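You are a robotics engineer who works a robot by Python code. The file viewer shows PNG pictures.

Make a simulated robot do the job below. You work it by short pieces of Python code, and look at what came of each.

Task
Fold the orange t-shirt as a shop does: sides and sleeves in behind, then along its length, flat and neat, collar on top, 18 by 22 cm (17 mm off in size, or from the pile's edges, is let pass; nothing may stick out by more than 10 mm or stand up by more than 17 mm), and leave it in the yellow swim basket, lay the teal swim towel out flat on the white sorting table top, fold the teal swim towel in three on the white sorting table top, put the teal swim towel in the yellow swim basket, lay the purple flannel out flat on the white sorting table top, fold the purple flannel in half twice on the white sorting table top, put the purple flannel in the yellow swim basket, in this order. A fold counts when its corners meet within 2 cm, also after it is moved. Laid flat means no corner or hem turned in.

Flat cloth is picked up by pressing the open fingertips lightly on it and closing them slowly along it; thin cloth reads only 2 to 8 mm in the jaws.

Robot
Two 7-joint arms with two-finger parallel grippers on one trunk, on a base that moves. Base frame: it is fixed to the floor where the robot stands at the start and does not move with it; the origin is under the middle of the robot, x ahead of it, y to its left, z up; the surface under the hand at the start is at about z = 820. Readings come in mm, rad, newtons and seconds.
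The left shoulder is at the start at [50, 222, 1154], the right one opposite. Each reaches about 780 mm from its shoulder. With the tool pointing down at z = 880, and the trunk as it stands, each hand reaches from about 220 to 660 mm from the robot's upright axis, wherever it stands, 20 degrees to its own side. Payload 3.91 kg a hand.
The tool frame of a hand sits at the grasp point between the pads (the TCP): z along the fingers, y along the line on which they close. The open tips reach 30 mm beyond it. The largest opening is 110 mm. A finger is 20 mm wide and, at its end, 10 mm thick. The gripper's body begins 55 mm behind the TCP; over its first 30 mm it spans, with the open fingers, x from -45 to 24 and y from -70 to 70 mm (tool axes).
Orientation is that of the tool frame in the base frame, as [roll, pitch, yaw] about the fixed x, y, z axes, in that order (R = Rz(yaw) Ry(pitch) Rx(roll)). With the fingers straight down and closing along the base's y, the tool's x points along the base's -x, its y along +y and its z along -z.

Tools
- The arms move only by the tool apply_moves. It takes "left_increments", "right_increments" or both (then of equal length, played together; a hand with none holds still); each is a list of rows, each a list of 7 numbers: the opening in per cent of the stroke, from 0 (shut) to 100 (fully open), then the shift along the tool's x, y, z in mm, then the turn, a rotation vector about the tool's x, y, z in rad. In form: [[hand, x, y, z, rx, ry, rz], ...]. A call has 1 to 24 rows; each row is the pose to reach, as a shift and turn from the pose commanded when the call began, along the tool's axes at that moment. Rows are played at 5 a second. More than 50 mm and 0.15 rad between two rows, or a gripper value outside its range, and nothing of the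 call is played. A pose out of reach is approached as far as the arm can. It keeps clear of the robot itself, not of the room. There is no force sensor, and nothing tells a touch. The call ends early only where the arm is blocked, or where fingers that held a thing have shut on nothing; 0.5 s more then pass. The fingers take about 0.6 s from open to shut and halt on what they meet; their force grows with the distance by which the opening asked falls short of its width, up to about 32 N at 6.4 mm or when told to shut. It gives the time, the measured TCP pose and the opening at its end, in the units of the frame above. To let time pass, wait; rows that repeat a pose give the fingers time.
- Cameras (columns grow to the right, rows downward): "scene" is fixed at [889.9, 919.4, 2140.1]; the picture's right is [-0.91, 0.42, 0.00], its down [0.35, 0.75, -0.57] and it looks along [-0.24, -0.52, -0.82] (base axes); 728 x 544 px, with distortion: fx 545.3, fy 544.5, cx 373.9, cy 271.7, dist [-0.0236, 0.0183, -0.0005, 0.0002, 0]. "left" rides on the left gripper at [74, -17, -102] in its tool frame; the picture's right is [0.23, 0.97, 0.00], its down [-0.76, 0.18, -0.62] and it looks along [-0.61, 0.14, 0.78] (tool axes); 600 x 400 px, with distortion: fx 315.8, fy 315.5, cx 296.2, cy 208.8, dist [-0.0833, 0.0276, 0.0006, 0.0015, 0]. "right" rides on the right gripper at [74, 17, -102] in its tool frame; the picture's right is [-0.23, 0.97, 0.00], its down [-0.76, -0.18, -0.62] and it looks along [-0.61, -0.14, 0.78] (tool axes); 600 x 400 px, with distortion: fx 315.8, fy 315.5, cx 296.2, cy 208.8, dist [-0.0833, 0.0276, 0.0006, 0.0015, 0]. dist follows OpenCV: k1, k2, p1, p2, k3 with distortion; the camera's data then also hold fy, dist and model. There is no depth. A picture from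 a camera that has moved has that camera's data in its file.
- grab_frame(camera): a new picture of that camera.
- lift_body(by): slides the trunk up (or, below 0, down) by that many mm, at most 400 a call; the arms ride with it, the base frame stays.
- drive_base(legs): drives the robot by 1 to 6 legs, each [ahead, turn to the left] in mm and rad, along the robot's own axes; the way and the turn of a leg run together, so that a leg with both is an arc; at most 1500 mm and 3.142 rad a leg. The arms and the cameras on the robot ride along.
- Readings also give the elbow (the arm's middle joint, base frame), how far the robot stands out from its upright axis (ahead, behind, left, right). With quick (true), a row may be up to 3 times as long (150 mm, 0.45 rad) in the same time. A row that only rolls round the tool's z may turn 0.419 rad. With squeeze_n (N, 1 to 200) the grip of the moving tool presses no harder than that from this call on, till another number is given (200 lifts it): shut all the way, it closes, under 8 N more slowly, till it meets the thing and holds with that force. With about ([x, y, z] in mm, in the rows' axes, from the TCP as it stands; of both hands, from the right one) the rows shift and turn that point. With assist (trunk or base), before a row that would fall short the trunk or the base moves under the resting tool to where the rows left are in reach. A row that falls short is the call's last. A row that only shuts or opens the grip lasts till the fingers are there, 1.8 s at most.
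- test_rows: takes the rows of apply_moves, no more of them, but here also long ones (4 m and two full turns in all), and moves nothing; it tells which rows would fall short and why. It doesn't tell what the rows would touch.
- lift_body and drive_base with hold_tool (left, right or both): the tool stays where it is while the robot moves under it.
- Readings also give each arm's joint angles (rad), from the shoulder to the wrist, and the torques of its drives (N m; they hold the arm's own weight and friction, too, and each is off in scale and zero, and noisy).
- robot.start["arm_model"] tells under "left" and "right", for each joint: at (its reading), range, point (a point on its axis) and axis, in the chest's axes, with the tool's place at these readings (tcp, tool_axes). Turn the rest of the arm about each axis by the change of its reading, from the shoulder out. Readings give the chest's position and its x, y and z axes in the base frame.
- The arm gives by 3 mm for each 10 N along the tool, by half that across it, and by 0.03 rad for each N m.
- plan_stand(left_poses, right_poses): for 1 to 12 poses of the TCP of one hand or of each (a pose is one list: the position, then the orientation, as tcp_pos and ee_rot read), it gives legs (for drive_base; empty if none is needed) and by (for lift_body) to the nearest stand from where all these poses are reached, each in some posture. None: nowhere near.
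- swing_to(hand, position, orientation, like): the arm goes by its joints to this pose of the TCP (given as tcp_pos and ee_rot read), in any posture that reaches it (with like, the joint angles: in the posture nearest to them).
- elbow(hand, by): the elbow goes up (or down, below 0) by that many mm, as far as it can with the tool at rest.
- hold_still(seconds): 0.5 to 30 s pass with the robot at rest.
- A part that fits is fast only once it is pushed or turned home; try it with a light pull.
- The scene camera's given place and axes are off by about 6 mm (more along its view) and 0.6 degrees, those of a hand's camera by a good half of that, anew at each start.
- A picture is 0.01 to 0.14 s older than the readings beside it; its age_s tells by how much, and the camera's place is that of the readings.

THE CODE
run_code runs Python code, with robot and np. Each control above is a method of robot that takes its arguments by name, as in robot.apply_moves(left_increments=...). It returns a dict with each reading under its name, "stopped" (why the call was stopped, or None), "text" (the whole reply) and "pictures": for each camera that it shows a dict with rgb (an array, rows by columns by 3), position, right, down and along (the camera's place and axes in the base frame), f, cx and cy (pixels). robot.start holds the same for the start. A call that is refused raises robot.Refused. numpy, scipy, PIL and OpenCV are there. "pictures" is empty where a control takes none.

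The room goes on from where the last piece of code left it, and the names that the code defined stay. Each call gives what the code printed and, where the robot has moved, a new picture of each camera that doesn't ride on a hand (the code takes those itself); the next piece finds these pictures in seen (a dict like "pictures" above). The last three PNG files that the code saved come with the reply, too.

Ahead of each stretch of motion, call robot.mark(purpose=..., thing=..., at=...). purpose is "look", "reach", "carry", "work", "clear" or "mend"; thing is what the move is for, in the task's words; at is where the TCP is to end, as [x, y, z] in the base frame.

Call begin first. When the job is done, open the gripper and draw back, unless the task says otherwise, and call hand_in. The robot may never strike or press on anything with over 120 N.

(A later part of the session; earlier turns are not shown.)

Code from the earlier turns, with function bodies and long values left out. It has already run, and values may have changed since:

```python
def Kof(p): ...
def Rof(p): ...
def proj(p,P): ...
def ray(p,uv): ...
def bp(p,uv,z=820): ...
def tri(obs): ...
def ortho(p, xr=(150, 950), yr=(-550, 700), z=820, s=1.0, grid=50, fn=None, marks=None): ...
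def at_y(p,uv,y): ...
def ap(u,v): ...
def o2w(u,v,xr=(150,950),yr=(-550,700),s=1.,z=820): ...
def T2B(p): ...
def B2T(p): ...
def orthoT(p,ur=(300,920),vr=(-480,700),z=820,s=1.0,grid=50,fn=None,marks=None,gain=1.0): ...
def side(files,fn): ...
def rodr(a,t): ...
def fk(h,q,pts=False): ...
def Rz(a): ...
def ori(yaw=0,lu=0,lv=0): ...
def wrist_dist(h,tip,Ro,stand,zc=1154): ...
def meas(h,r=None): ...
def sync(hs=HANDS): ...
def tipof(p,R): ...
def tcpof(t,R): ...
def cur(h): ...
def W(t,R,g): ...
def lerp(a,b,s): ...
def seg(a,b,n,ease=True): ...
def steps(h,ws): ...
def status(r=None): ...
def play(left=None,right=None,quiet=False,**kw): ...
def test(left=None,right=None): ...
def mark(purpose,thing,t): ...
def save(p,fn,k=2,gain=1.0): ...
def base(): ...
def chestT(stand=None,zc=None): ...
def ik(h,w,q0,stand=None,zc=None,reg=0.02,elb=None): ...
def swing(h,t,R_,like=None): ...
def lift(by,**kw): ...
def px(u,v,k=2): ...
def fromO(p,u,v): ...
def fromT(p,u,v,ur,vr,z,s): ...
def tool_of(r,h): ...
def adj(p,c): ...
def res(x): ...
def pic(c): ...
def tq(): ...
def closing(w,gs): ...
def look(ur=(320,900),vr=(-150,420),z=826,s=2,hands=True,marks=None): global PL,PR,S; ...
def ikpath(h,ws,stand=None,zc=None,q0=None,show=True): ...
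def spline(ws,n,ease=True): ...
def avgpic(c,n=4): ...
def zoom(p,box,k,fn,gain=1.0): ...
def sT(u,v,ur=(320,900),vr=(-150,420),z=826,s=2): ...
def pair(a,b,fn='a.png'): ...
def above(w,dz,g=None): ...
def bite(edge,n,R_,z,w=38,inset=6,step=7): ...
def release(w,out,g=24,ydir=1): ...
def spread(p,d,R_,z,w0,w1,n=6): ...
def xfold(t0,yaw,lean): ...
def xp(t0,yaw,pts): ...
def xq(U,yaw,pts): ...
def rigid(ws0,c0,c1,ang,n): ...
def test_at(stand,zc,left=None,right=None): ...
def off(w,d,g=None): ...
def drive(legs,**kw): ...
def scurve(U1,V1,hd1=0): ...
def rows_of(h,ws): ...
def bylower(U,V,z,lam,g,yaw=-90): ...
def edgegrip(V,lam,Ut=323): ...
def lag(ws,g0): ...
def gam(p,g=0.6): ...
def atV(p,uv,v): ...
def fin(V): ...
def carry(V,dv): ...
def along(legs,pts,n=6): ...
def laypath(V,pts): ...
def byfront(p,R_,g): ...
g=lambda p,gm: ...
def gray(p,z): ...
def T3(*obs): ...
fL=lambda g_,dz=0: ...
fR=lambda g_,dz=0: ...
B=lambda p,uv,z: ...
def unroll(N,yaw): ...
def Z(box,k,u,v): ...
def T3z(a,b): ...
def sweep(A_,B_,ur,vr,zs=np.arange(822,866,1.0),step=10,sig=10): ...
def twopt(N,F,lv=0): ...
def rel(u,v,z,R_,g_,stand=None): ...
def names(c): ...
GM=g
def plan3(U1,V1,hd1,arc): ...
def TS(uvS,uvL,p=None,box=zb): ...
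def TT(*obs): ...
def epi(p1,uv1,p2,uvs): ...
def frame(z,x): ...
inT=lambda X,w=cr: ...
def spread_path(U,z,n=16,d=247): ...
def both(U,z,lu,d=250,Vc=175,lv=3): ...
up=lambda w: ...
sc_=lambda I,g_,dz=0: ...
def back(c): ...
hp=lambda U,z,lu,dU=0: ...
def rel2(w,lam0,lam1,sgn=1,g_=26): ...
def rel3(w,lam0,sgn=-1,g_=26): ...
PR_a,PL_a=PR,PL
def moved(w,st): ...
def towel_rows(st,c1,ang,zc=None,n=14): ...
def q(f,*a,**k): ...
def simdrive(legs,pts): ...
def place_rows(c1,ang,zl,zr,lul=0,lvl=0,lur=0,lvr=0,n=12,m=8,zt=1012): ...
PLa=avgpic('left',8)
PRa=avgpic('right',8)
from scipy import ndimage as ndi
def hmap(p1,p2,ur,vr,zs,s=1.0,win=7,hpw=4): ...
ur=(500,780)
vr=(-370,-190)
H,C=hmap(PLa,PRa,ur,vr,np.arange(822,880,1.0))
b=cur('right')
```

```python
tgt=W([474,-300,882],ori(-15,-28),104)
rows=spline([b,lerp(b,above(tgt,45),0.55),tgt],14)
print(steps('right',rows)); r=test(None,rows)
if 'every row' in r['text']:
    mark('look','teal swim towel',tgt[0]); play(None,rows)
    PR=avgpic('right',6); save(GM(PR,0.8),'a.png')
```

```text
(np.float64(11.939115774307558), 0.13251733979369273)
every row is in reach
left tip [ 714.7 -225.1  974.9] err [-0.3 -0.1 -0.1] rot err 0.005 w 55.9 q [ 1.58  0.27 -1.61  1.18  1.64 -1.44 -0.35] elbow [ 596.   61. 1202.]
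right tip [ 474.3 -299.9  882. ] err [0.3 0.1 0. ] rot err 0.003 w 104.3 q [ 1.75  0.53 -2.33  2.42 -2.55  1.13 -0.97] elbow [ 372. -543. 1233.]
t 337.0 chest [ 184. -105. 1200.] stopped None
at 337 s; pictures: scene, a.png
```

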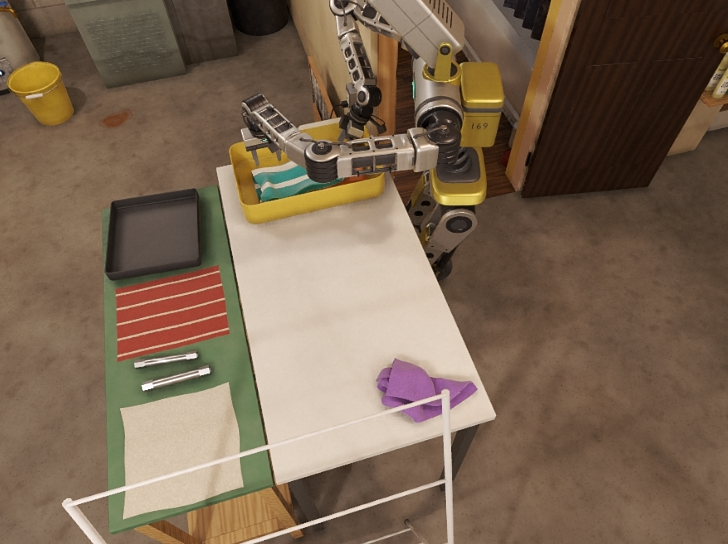

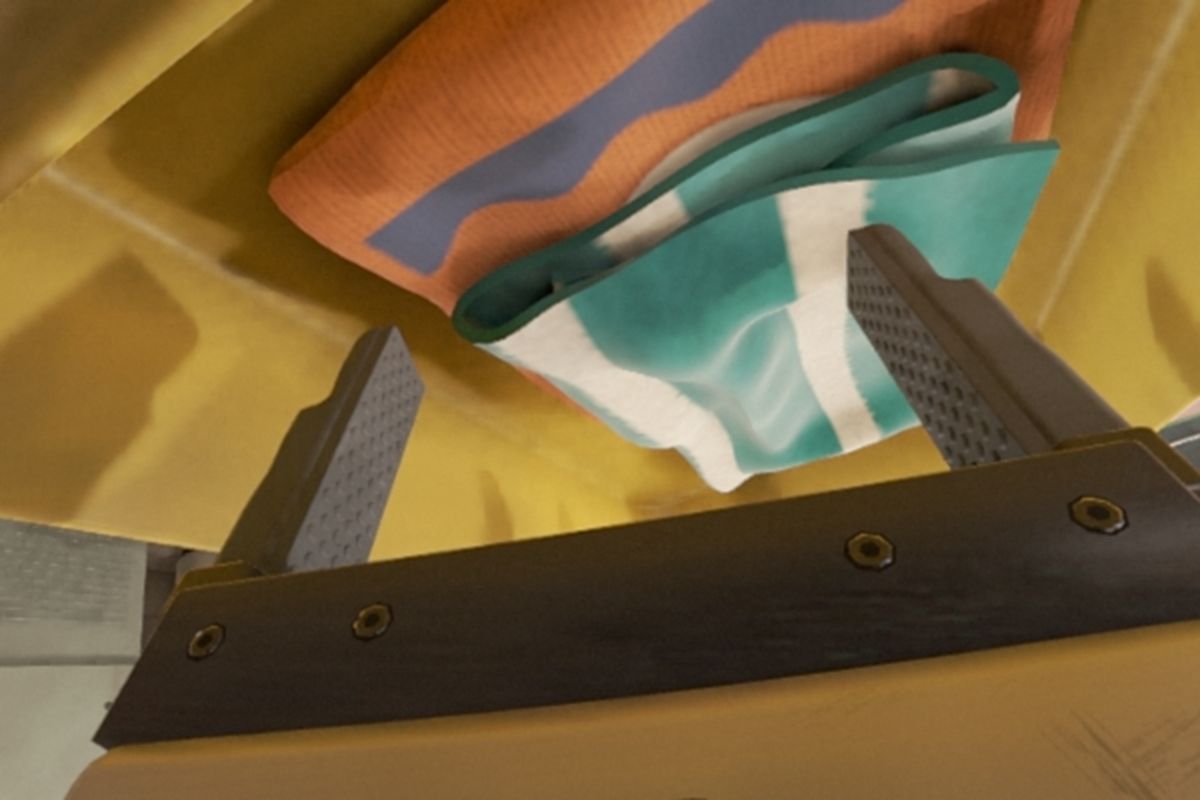

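```python
PRn=avgpic('right',12)
zoom(GM(PRn,0.5),(220,85,380,185),7,'a.png')
print('fold end',B(PRn,(456,325),855),B(PRn,(456,325),848))
print('inner corner',B(PRn,(553,282),850),B(PRn,(553,282),846),B(PRn,(553,282),856))
print('other fold',B(PRn,(1018,85),848),'top corner',B(PRn,(1058,145),858))
```

```text
fold end [ 484.  -349.2  855. ] [ 492.3 -354.2  848. ]
inner corner [ 492.5 -320.   850. ] [ 497.3 -321.7  846. ] [ 485.2 -317.5  856. ]
other fold [ 505.3 -187.3  848. ] top corner [ 524.  -178.9  858. ]
at 337 s; pictures: a.png
```

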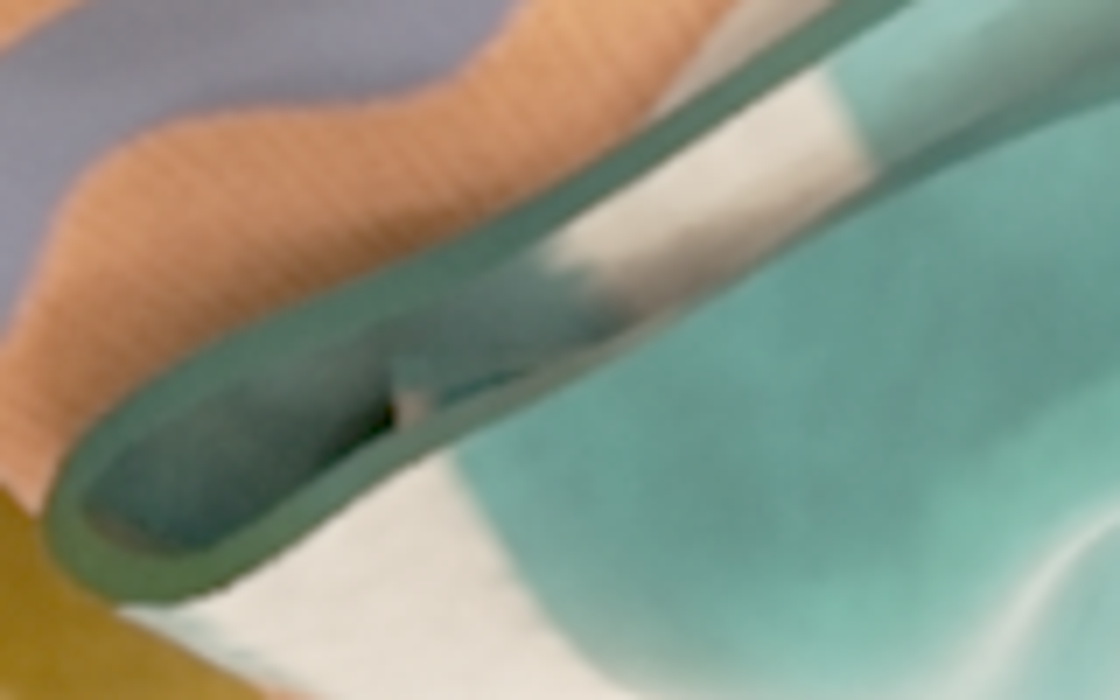

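```python
Rv=ori(0,-20)
land,rows=spread((518,-232),(0,-1),Rv,847,64,96,7)
b=cur('right')
ap=spline([b,W([500,-280,884],ori(-7,-24),80),above(land,22),above(land,8),land],8)
print(steps('right',ap)); r=test(None,ap+rows)
if 'every row' in r['text']:
    mark('mend','teal swim towel',land[0]); play(None,ap)
    PR=avgpic('right',4); save(GM(PR,0.7),'a.png')
```

```text
(np.float64(13.359148847162), 0.05497343578636245)
every row is in reach
left tip [ 714.4 -225.2  975.2] err [-0.6 -0.2  0.2] rot err 0.004 w 55.9 q [ 1.58  0.27 -1.61  1.18  1.64 -1.44 -0.35] elbow [ 596.   61. 1203.]
right tip [ 518.3 -263.4  848.9] err [0.3 0.6 1.9] rot err 0.004 w 62.9 q [ 1.7   0.32 -2.26  2.12 -2.25  0.98 -1.37] elbow [ 412. -495. 1226.]
t 338.9 chest [ 183. -105. 1200.] stopped None
at 339 s; pictures: scene, a.png
```

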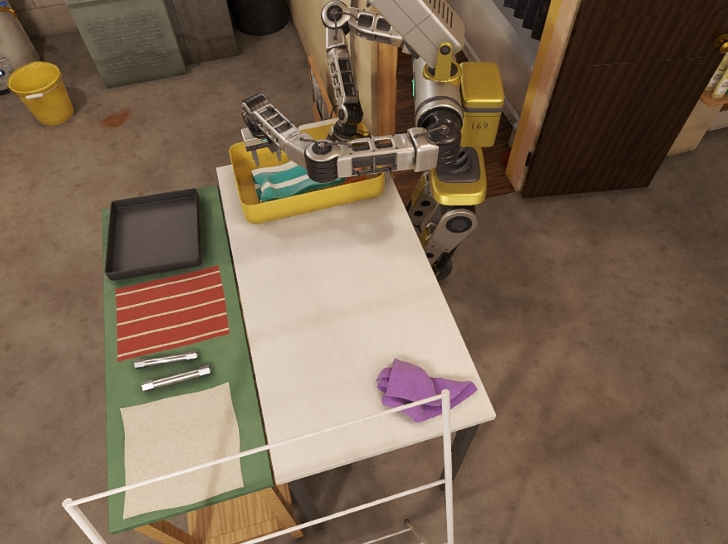

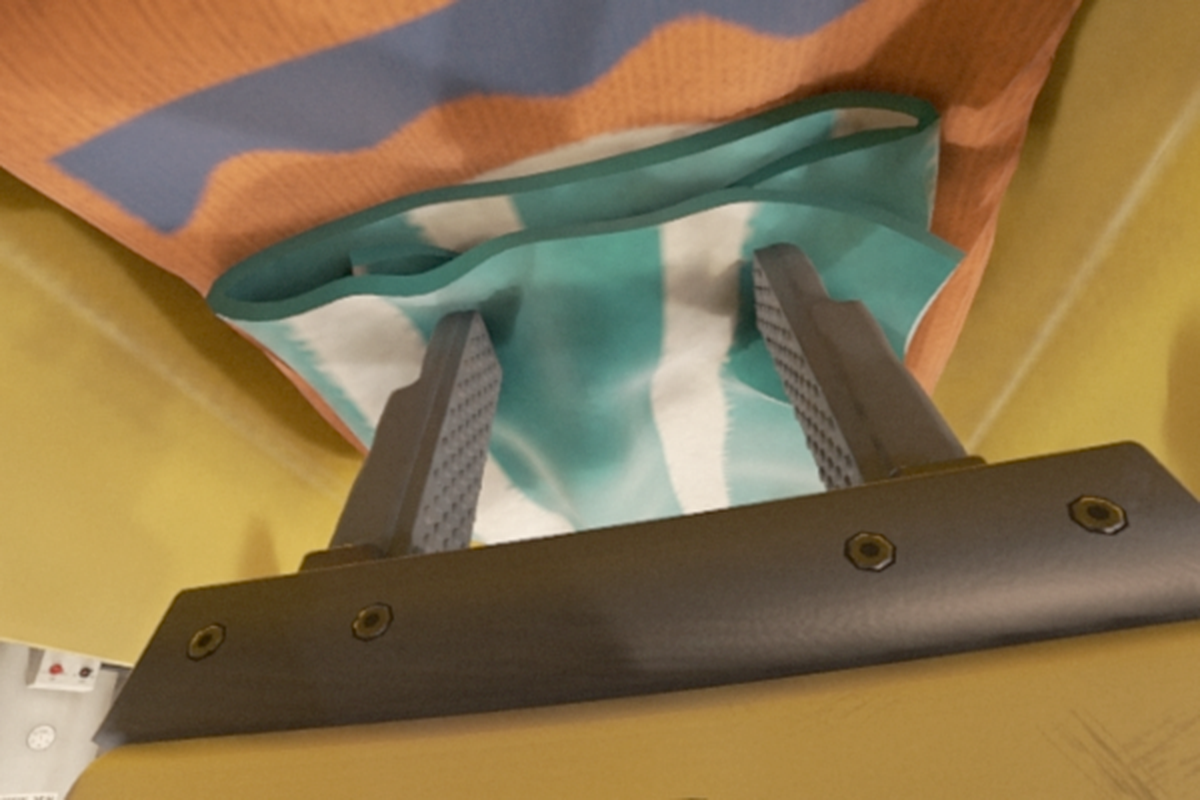

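```python
PRm=avgpic('right',10)
zoom(GM(PRm,0.55),(95,80,255,180),7,'a.png')
print('fold end',B(PRm,(208,300),846),B(PRm,(208,300),850))
print('inner corner',B(PRm,(352,262),844),B(PRm,(352,262),848))
print(T3((PRm,(352,262)),(PRn,(553,280))), T3((PRm,(208,300)),(PRn,(454,322))))
```

```text
fold end [ 488.4 -350.7  846. ] [ 485.  -346.8  850. ]
inner corner [ 489.7 -315.9  844. ] [ 486.3 -313.5  848. ]
(array([ 488.9, -316.7,  848.9]), array([3.6, 3.6])) (array([ 490.4, -353.1,  846.1]), array([1.9, 1.9]))
at 339 s; pictures: a.png
```

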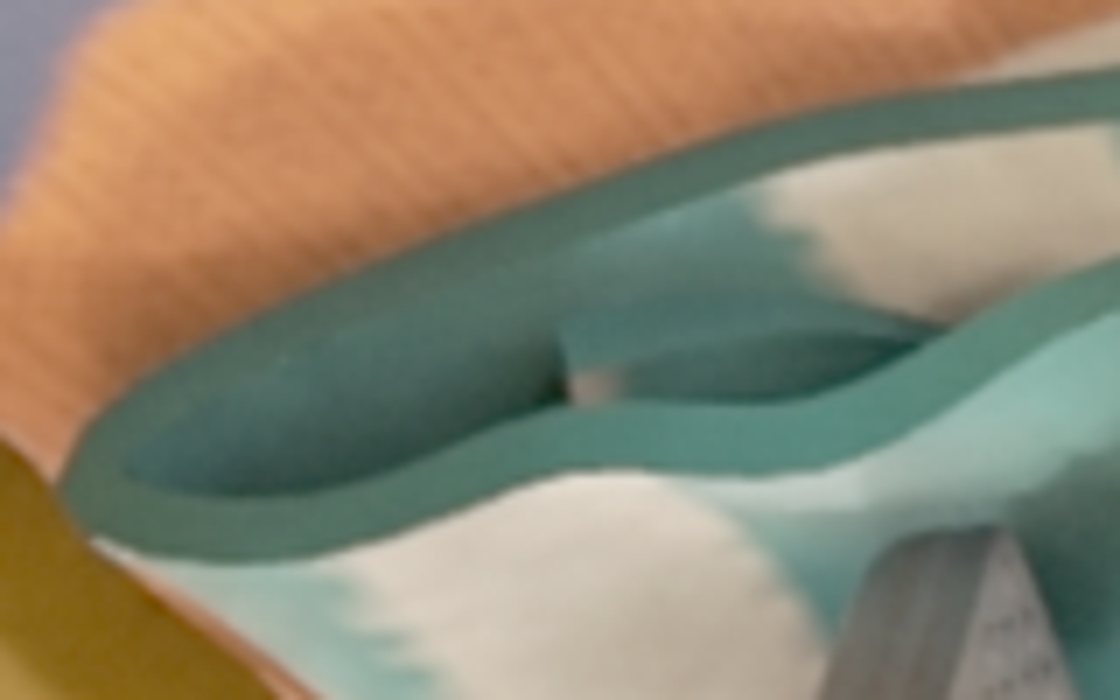

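```python
print('other fold',B(PRm,(938,118),846),B(PRm,(938,118),842))
land,rows=spread((518,-232),(0,-1),Rv,844.5,64,92,7)
r=play(None,[land]+rows)
PR=avgpic('right',6); save(GM(PR,0.7),'b.png'); zoom(GM(PR,0.55),(80,60,280,190),6,'a.png')
```

```text
other fold [ 485.  -196.5  846. ] [ 488.2 -194.3  842. ]
left tip [ 714.3 -225.1  975.3] err [-0.7 -0.1  0.3] rot err 0.004 w 55.9 q [ 1.58  0.27 -1.61  1.18  1.64 -1.44 -0.35] elbow [ 596.   61. 1202.]
right tip [ 518.  -276.2  847.4] err [-0.   1.8  2.9] rot err 0.007 w 91.4 q [ 1.67  0.4  -2.24  2.13 -2.27  1.   -1.44] elbow [ 400. -513. 1215.]
t 341.4 chest [ 183. -105. 1200.] stopped None
at 342 s; pictures: scene, b.png, a.png
```

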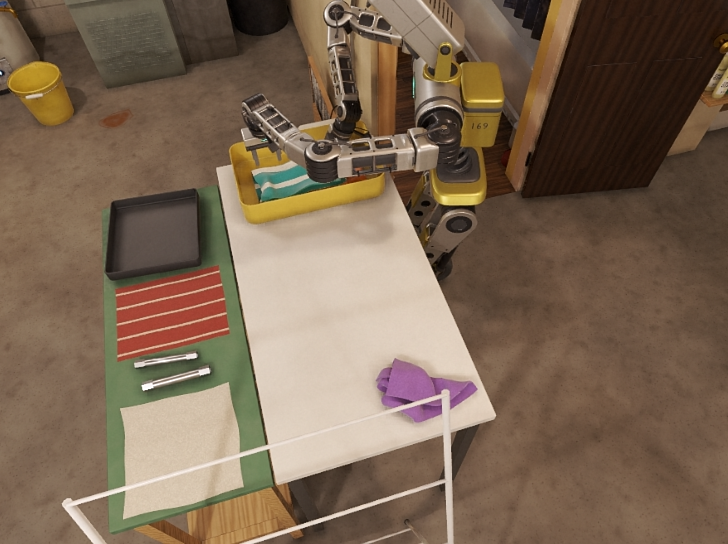

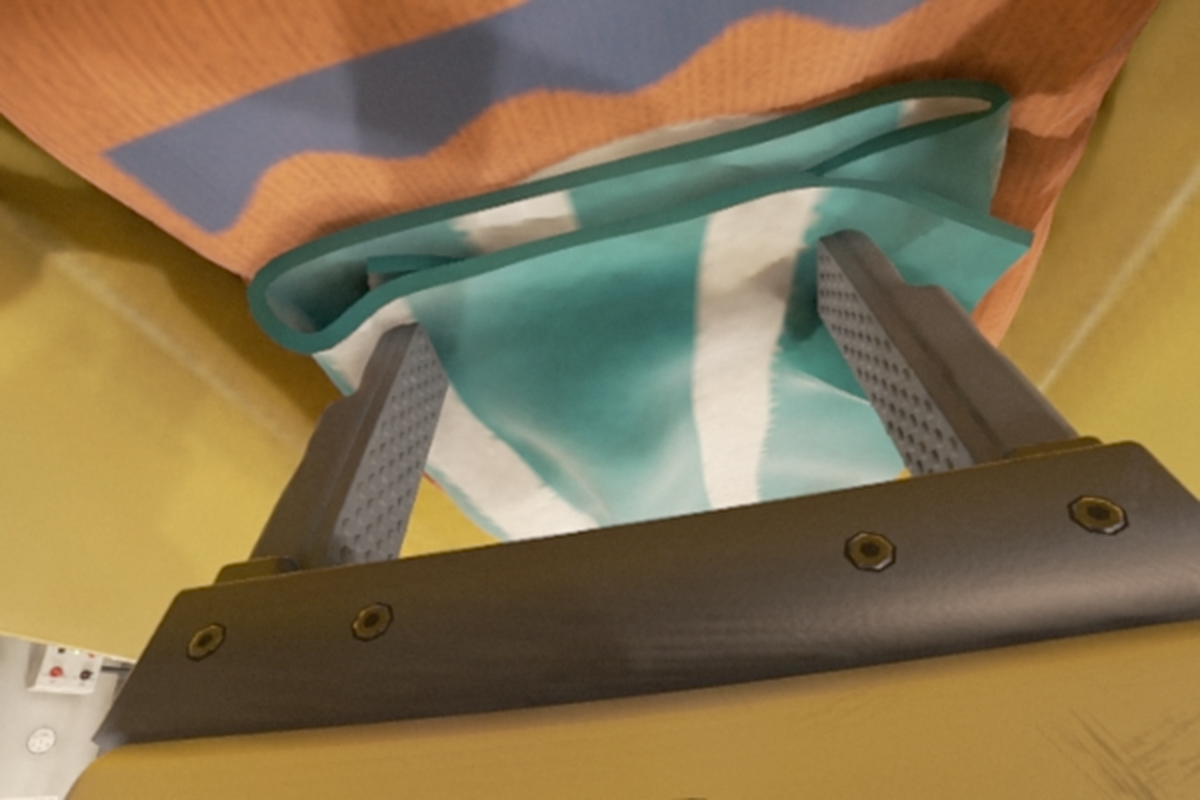

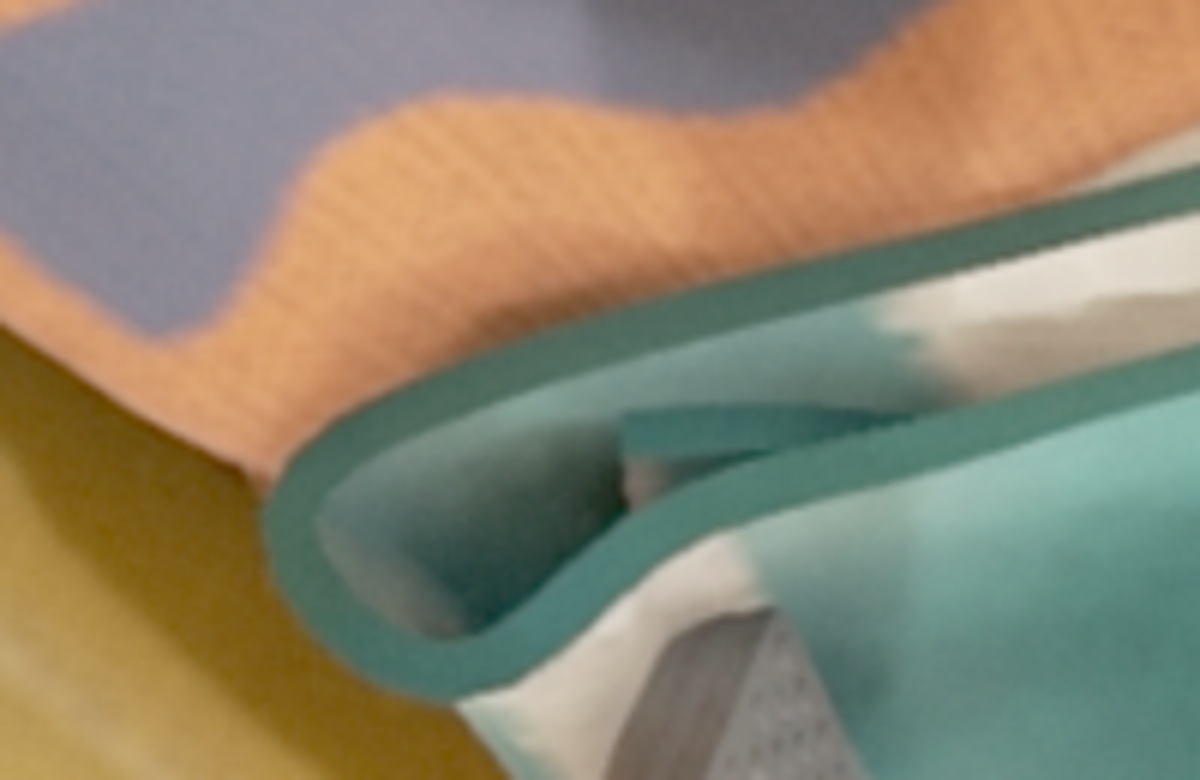

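```python
PRo=PR
for z in (842,846): print(z,'corner',B(PR,(368,262),z),'stripe edges',B(PR,(452,220),z-3),B(PR,(570,192),z-3),'fold',B(PR,(248,292),z+2),'other',B(PR,(1008,100),z))
for z in (842,846): print(z,'before: corner',B(PRm,(351,256),z),'stripe edges',B(PRm,(405,213),z-3),B(PRm,(512,197),z-3))
# material check from the table pictures
for nm,uv in [('top stripe',(512.5,81)),('top stripe',(552,89)),('2nd',(339*2-200,0))][:0]: pass
f=lambda x,y,z: B(PL_a,((200+x/4)*2,(20+y/4)*2),z)
print('top',f(105,152,832),f(450,245,832),f(607,275,832),f(1030,388,832),f(1158,396,827))
print('2nd',f(68,75,826),f(553,215,828),f(715,262,828)); print('bottom',f(213,100,823),f(635,220,823),f(785,263,823))
```

```text
842 corner [ 490.9 -325.8  842. ] stripe edges [ 487.9 -305.3  839. ] [ 487.9 -279.8  839. ] fold [ 489.1 -353.9  844. ] other [ 486.2 -195.1  842. ]
846 corner [ 487.5 -323.5  846. ] stripe edges [ 484.7 -303.8  843. ] [ 484.8 -279.3  843. ] fold [ 485.8 -350.5  848. ] other [ 483.  -197.9  846. ]
842 before: corner [ 489.7 -316.5  842. ] stripe edges [ 484.6 -301.5  839. ] [ 487.1 -278.9  839. ]
846 before: corner [ 486.4 -314.   846. ] stripe edges [ 481.6 -299.7  843. ] [ 484.  -277.9  843. ]
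top [489.3 313.2 832. ] [538.2 311.4 832. ] [561.2 312.5 832. ] [630.3 312.  832. ] [654.4 314.6 827. ]
2nd [482.3 320.6 826. ] [551.9 317.8 828. ] [577. 317. 828.]
bottom [502. 321. 823.] [564.8 318.8 823. ] [588.9 318.2 823. ]
at 342 s; pictures: none, as the robot has not moved
```

```python
b=cur('right'); a=cur('left')
tr=W([528,-207,905],ori(-90),36); tl=W([742,-207,885],ori(-90,0,4),36)
Rr=spline([b,W(b[0]+[-3,0,22],b[1],b[2]),W([520,-255,905],ori(-30,-12),70),tr],14)
Ll=[a]*6+seg(a,tl,8)
print(steps('right',Rr),steps('left',Ll)); r=test(Ll,Rr)
if 'every row' in r['text']:
    mark('mend','teal swim towel',tr[0]); play(Ll,Rr)
    PL=avgpic('left',6); PR=avgpic('right',6); S=pic('scene'); save(GM(PL,0.8),'a.png'); save(GM(PR,0.8),'b.png')
```

```text
(np.float64(20.746308255915014), 0.15913498849037153) (np.float64(15.084309466590184), 0.00607667475055795)
every row is in reach
Traceback (most recent call last):
  File "code181", line 7, in <module>
    mark('mend','teal swim towel',tr[0]); play(Ll,Rr)
                                          ~~~~^^^^^^^
  File "code8", line 43, in play
    r=robot.apply_moves(**args,**kw); ST['r']=r
Refused: row 7 steps farther than a row can; nothing moved
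at 342 s; pictures: scene
```

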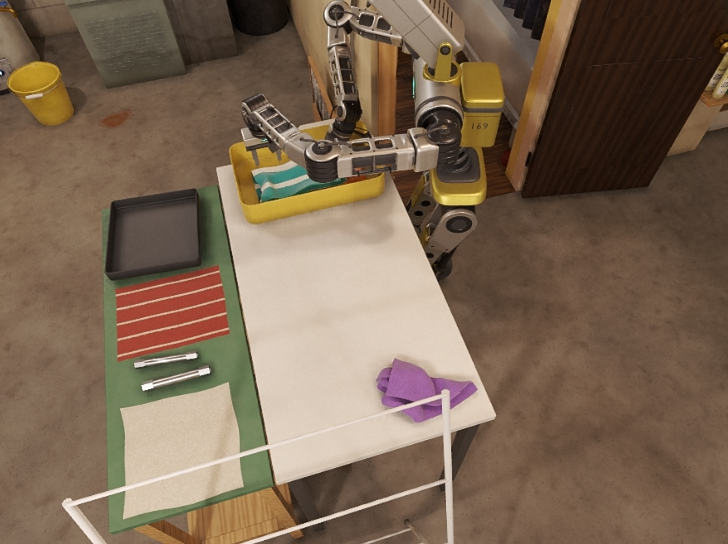

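```python
Rr=spline([b,W(b[0]+[-3,0,22],b[1],b[2]),W([520,-255,905],ori(-30,-12),70),tr],16)
Ll=[a]*8+seg(a,tl,8)
print(steps('right',Rr),steps('left',Ll))
mark('mend','teal swim towel',tr[0]); play(Ll,Rr)
PL=avgpic('left',6); PR=avgpic('right',6); S=pic('scene'); save(GM(PL,0.8),'a.png'); save(GM(PR,0.8),'b.png')
```

```text
(np.float64(18.65938521577745), 0.1393971931285505) (np.float64(15.084309466590184), 0.00607667475055795)
left tip [ 742.1 -206.9  884.8] err [ 0.1  0.1 -0.2] rot err 0.004 w 35.9 q [ 1.43  0.23 -1.67  0.99  1.56 -1.32 -0.49] elbow [ 592.   50. 1158.]
right tip [ 528.4 -207.9  905.2] err [ 0.4 -0.9  0.2] rot err 0.004 w 35.1 q [ 1.64  0.21 -1.89  1.81 -1.58  1.26 -0.29] elbow [ 431. -464. 1214.]
t 345.9 chest [ 184. -105. 1201.] stopped None
at 346 s; pictures: scene, a.png, b.png
```

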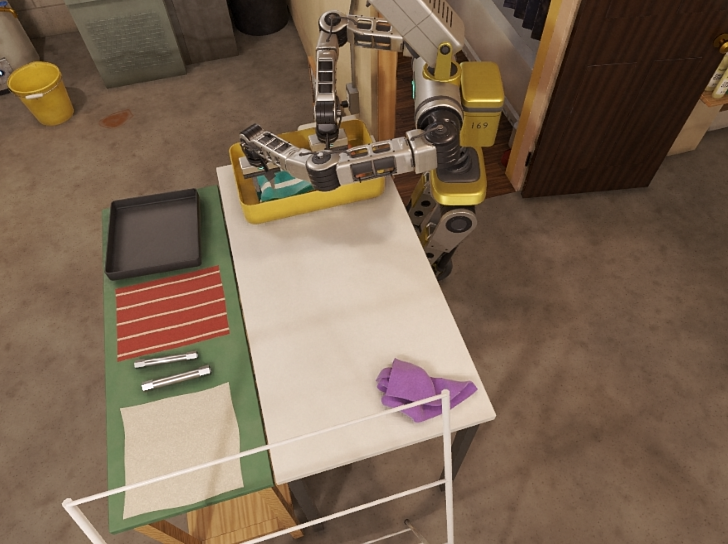

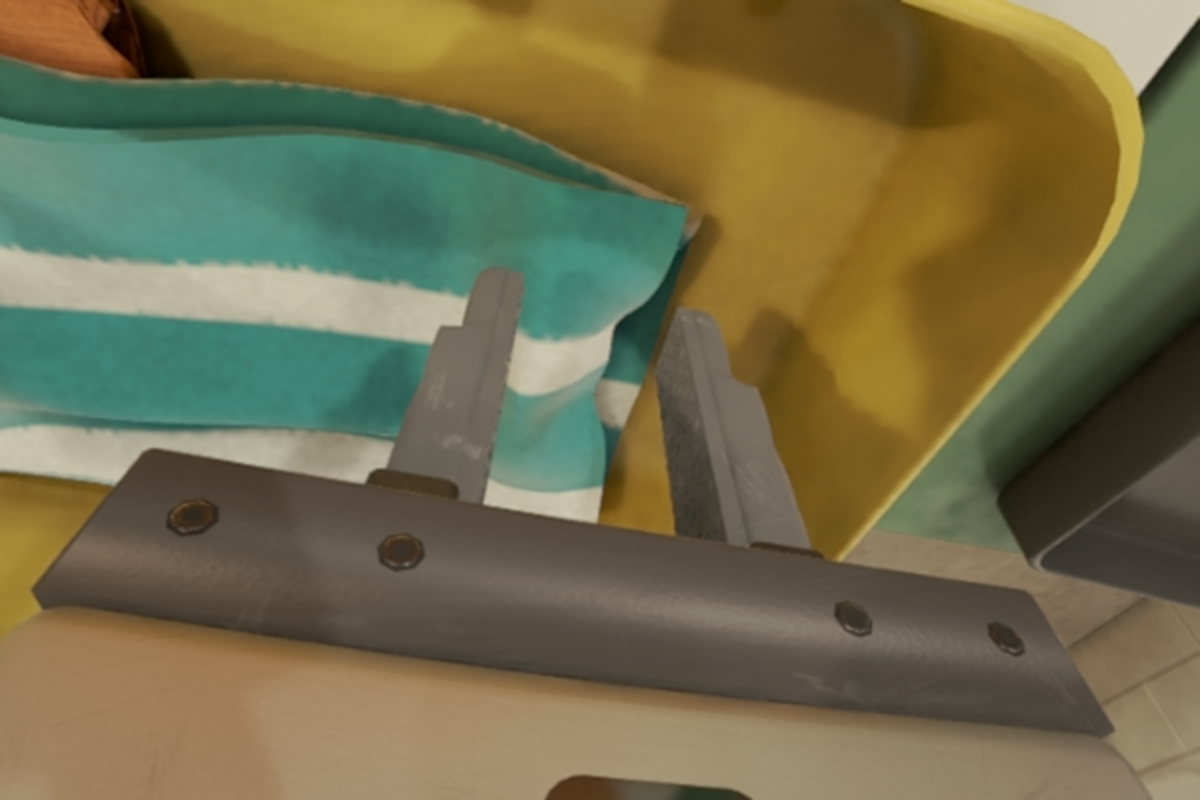

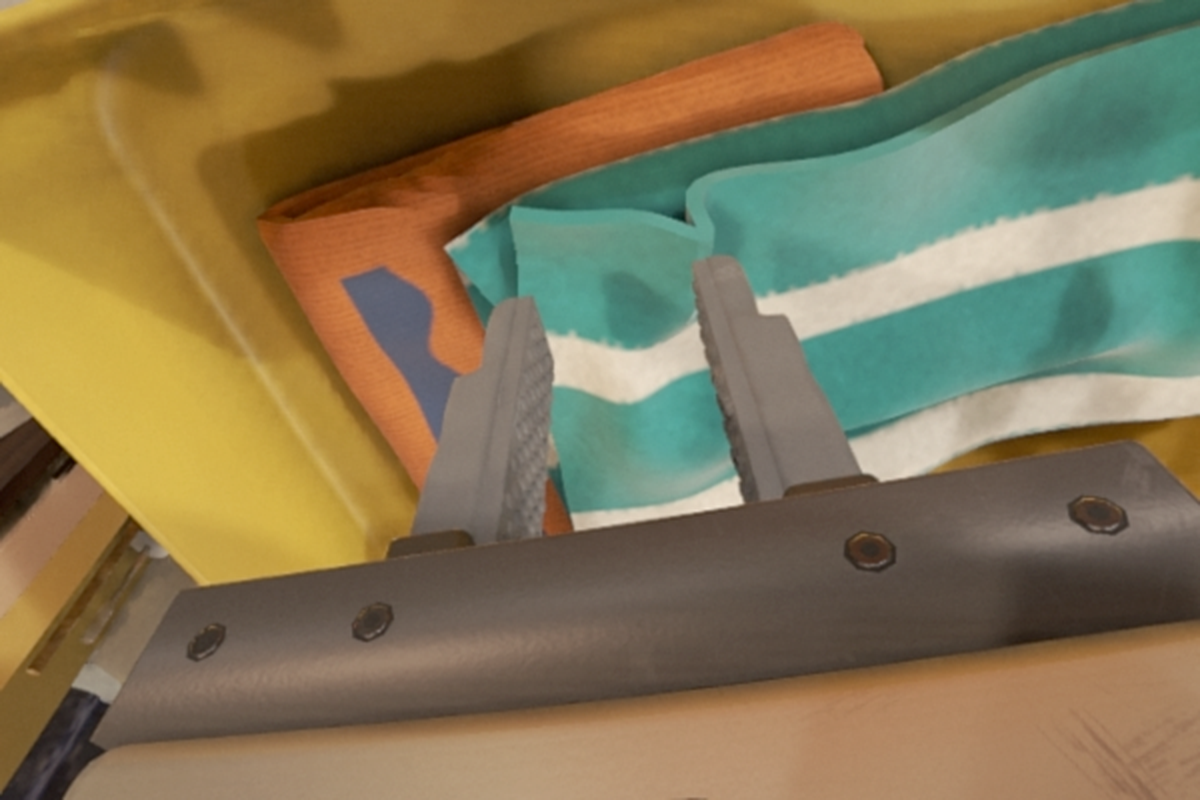

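```python
print('near corner',T3((PR,(513,208)),(PRa,(535,66))))
print('pleat apex',T3((PR,(708,238)),(PRa,(714,101))))
print('pleat foot',T3((PR,(688,195)),(PRa,(686,68))))
print('fold end',T3((PR,(446,246)),(PRa,(471,119))))
print('far corner',T3((PL,(688,207)),(PLa,(757,70))))
print('far fold end',T3((PL,(702,216)),(PLa,(763,86))))
orthoT(PL,ur=(660,800),vr=(-280,-140),z=836,s=6,grid=10,fn='a.png')
orthoT(PR,ur=(460,600),vr=(-280,-140),z=852,s=6,grid=10,fn='b.png')
```

```text
near corner (array([ 507.8, -186.4,  880.3]), array([0.3, 0.3]))
pleat apex (array([ 556.1, -207.6,  876.9]), array([1.4, 1.4]))
pleat foot (array([ 552.1, -199.8,  862.8]), array([0.1, 0.1]))
fold end (array([ 480.2, -200.3,  857.7]), array([0.3, 0.3]))
far corner (array([ 764.3, -188.4,  844.4]), array([0.1, 0.1]))
far fold end (array([ 773.6, -197. ,  827.3]), array([0.1, 0.1]))
at 346 s; pictures: a.png, b.png
```

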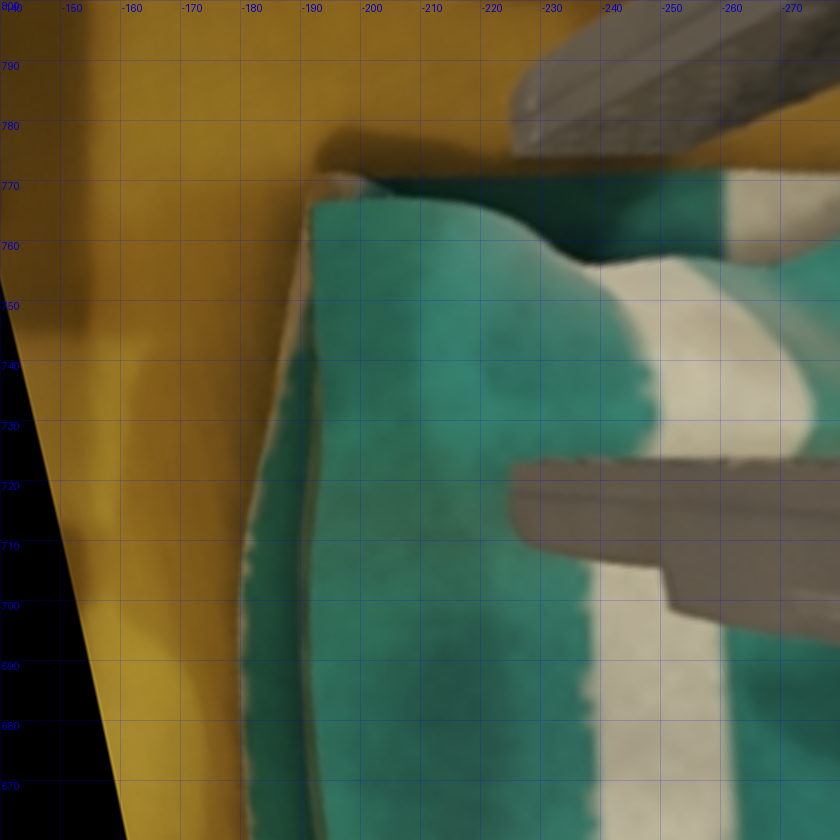

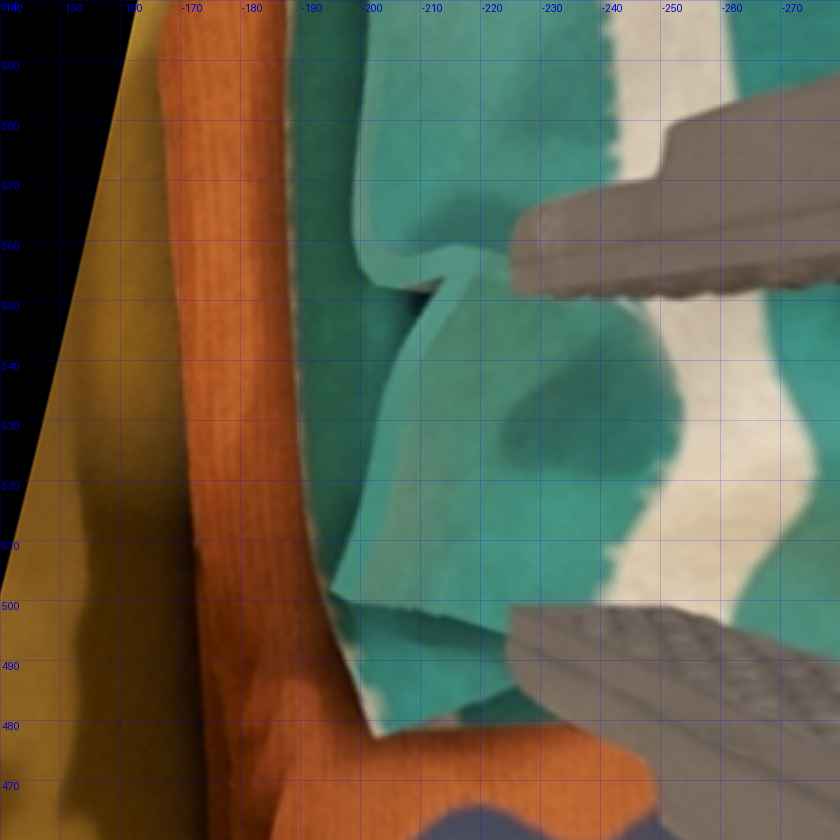

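```python
ll=W([738,-202,835],ori(-90,0,2),32); lr=W([531,-205,854],ori(-90),30)
a=cur('left'); b=cur('right')
mark('reach','teal swim towel',ll[0])
play(spline([a,above(ll,18),ll],6),spline([b,above(lr,22),lr],6))
PL=avgpic('left',4); PR=avgpic('right',4); save(GM(PL,0.8),'a.png'); save(GM(PR,0.8),'b.png')
```

```text
left tip [ 737.8 -201.8  836.1] err [-0.2  0.2  1.1] rot err 0.003 w 31.4 q [ 1.36  0.19 -1.73  0.91  1.55 -1.26 -0.52] elbow [ 585.   37. 1136.]
right tip [ 531.  -205.9  854.7] err [-0.  -0.9  0.7] rot err 0.005 w 30.0 q [ 1.54  0.18 -1.96  1.74 -1.68  1.19 -0.29] elbow [ 434. -457. 1183.]
t 347.7 chest [ 183. -105. 1200.] stopped None
at 348 s; pictures: scene, a.png, b.png
```

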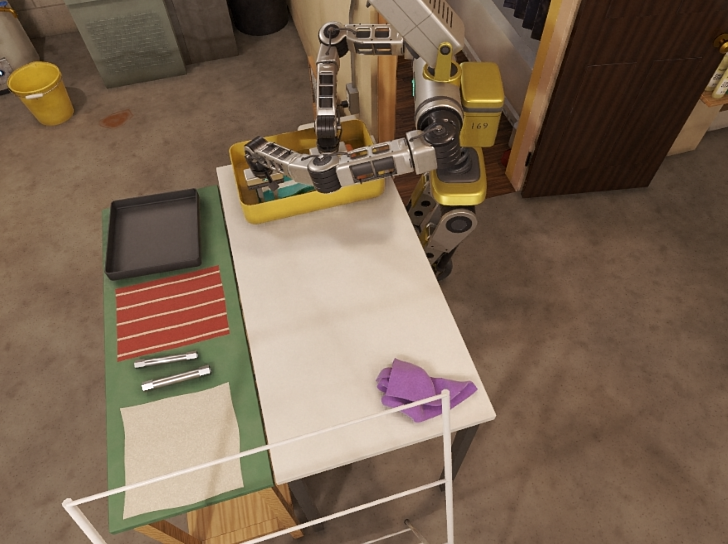

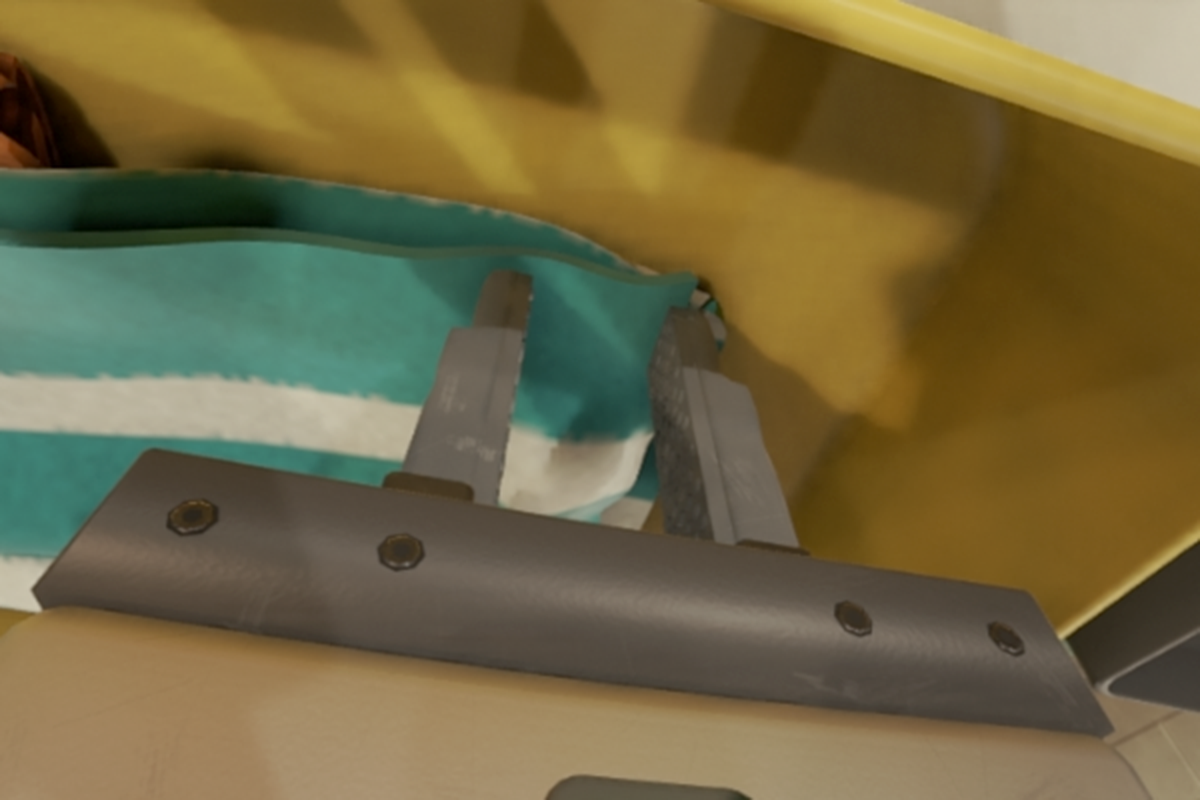

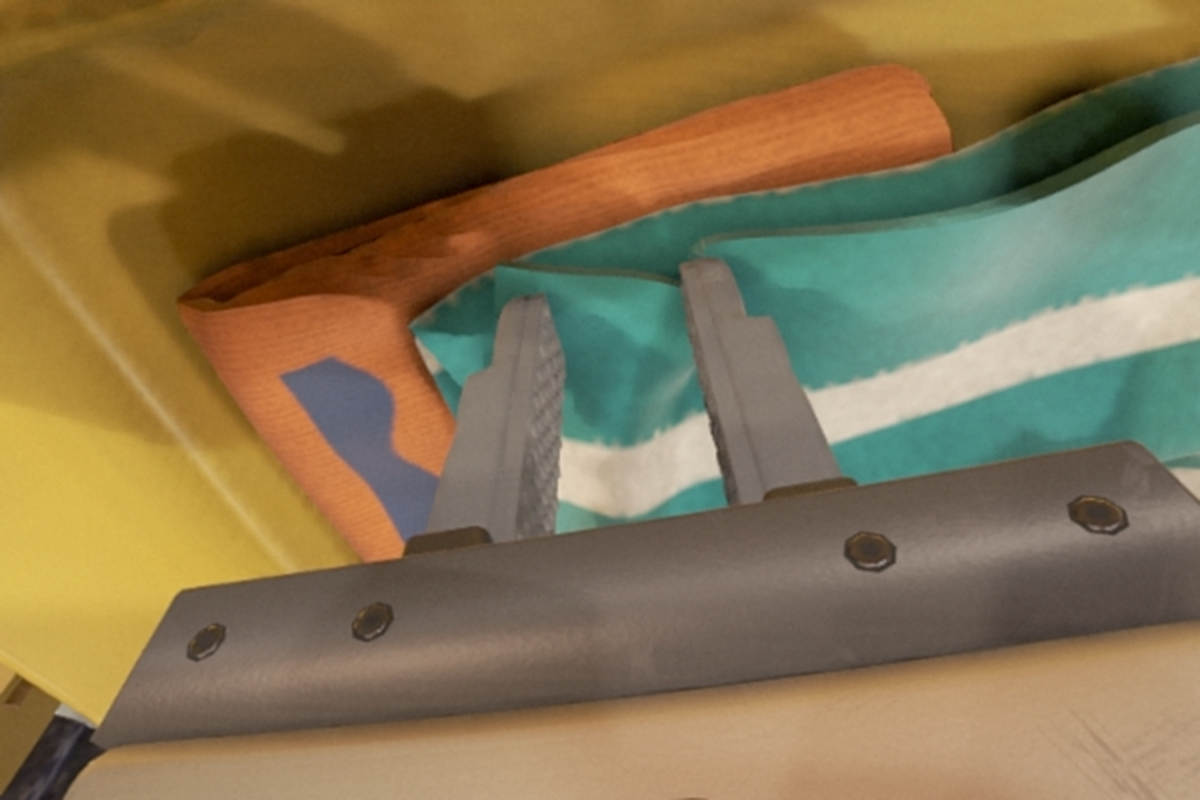

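```python
gs=[26,20,14,8,0,0,0]; 
dl=[(0,0,-0.5),(0.4,0,-0.7),(0.8,0,-0.7),(1.2,0,-0.5),(1.6,0,0),(1.6,0,0.6),(1.6,0,1.2)]
dr=[(0,0,-1),(0.4,0,-1.8),(0.8,0,-2),(1.2,0,-2),(1.6,0,-1.5),(1.6,0,-0.8),(1.6,0,0)]
play([off(ll,d,g_) for d,g_ in zip(dl,gs)],[off(lr,d,g_) for d,g_ in zip(dr,gs)])
PL=avgpic('left',4); PR=avgpic('right',4); save(GM(PL,0.8),'a.png'); save(GM(PR,0.8),'b.png')
```

```text
left tip [ 738.3 -203.1  839.4] err [-1.3 -1.1  3.2] rot err 0.005 w 5.5 q [ 1.37  0.18 -1.73  0.9   1.56 -1.27 -0.52] elbow [ 586.   35. 1138.]
right tip [ 532.5 -205.8  854.9] err [-0.1 -0.8  0.9] rot err 0.007 w 0.0 q [ 1.54  0.18 -1.95  1.74 -1.68  1.19 -0.3 ] elbow [ 434. -456. 1183.]
t 355.4 chest [ 183. -105. 1200.] stopped None
at 355 s; pictures: scene, a.png, b.png
```

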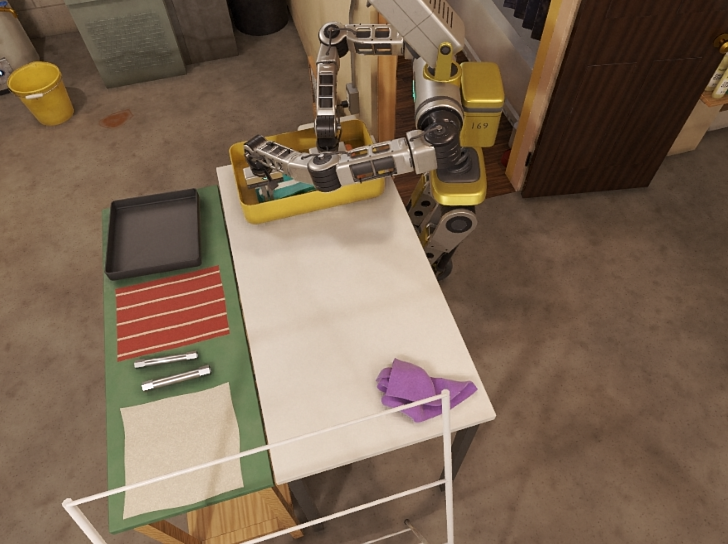

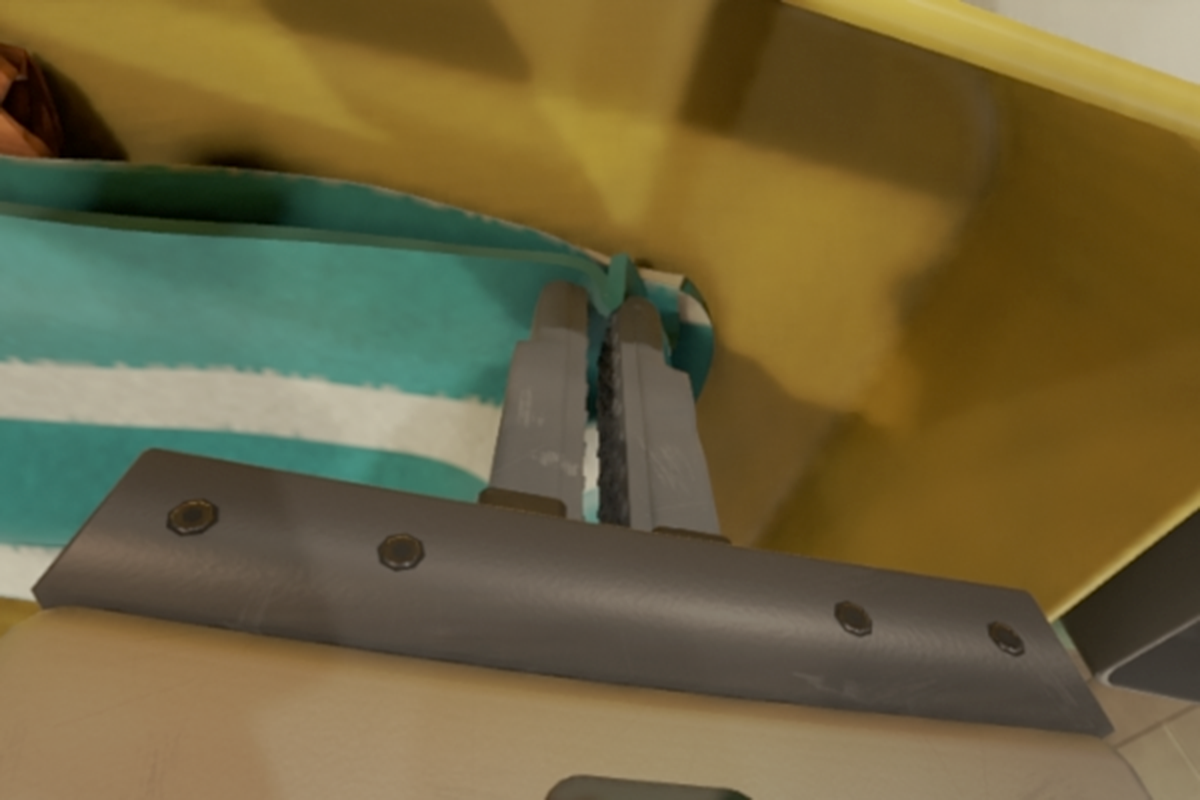

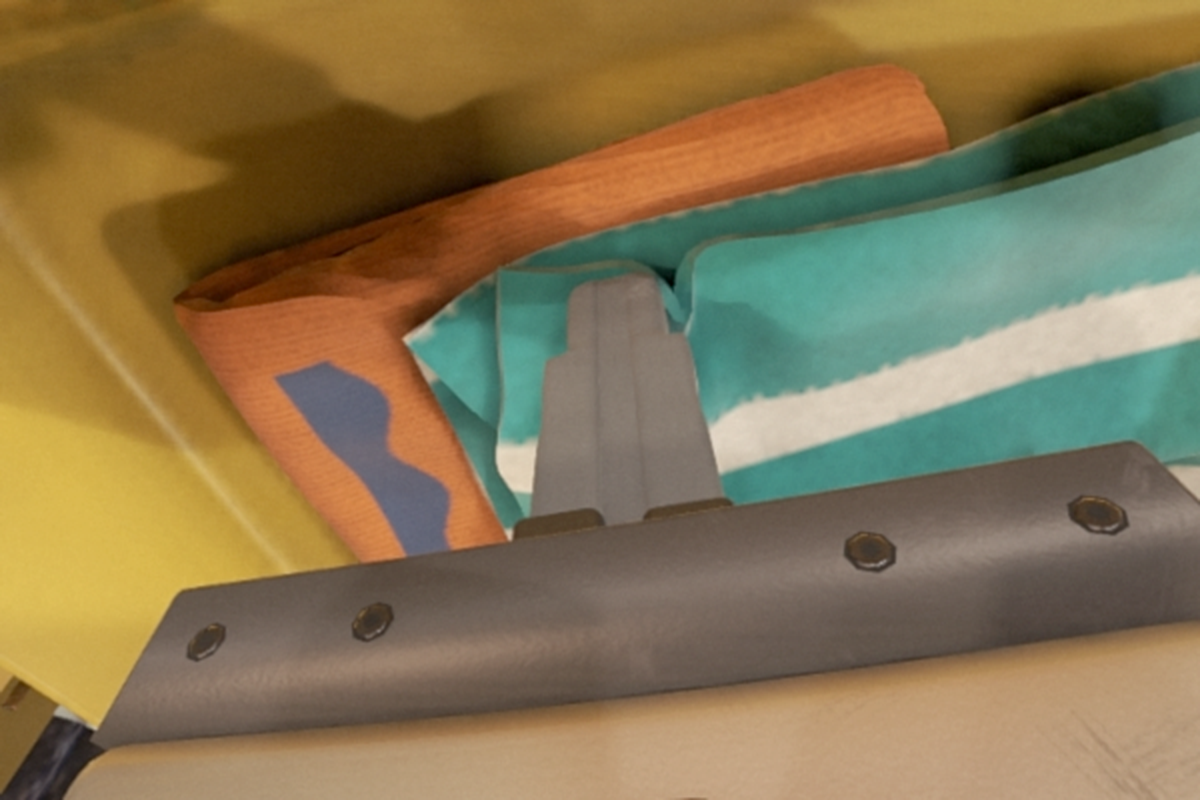

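```python
for z in (853,858,863): print(z,B(PR,(497,270),z),B(PR,(497,445),z),B(PR,(688,330),z),B(PR,(690,250),z),B(PR,(640,262),z))
```

```text
853 [ 508.3 -189.4  853. ] [ 491.4 -239.7  853. ] [ 548.5 -215.4  853. ] [ 551.9 -194.9  853. ] [ 540.4 -195.1  853. ]
858 [ 509.6 -187.2  858. ] [ 493.4 -235.7  858. ] [ 548.3 -212.3  858. ] [ 551.5 -192.5  858. ] [ 540.5 -192.8  858. ]
863 [ 510.9 -185.1  863. ] [ 495.3 -231.7  863. ] [ 548.1 -209.2  863. ] [ 551.2 -190.2  863. ] [ 540.6 -190.5  863. ]
at 355 s; pictures: none, as the robot has not moved
```

```python
land,rows=bite((505,-207),(-1,0),ori(-90),844,w=44,inset=9,step=7)
print(land[0])
b=cur('right')
mark('mend','teal swim towel',land[0])
ap=[off(b,[0.5,0,10],0),off(b,[1.5,-1,24],24),above(land,34,44),above(land,24,44),above(land,12),above(land,4),land]
play(None,ap)
PR=avgpic('right',4); save(GM(PR,0.8),'b.png')
```

```text
[ 536. -207.  844.]
left tip [ 738.5 -203.2  840.2] err [-1.1 -1.2  4. ] rot err 0.005 w 5.2 q [ 1.37  0.18 -1.73  0.9   1.56 -1.27 -0.53] elbow [ 586.   35. 1138.]
right tip [ 535.5 -207.2  846.1] err [-0.5 -0.2  2.1] rot err 0.006 w 44.4 q [ 1.52  0.17 -1.97  1.7  -1.67  1.17 -0.32] elbow [ 435. -453. 1179.]
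t 357.1 chest [ 183. -105. 1201.] stopped None
at 357 s; pictures: scene, b.png
```

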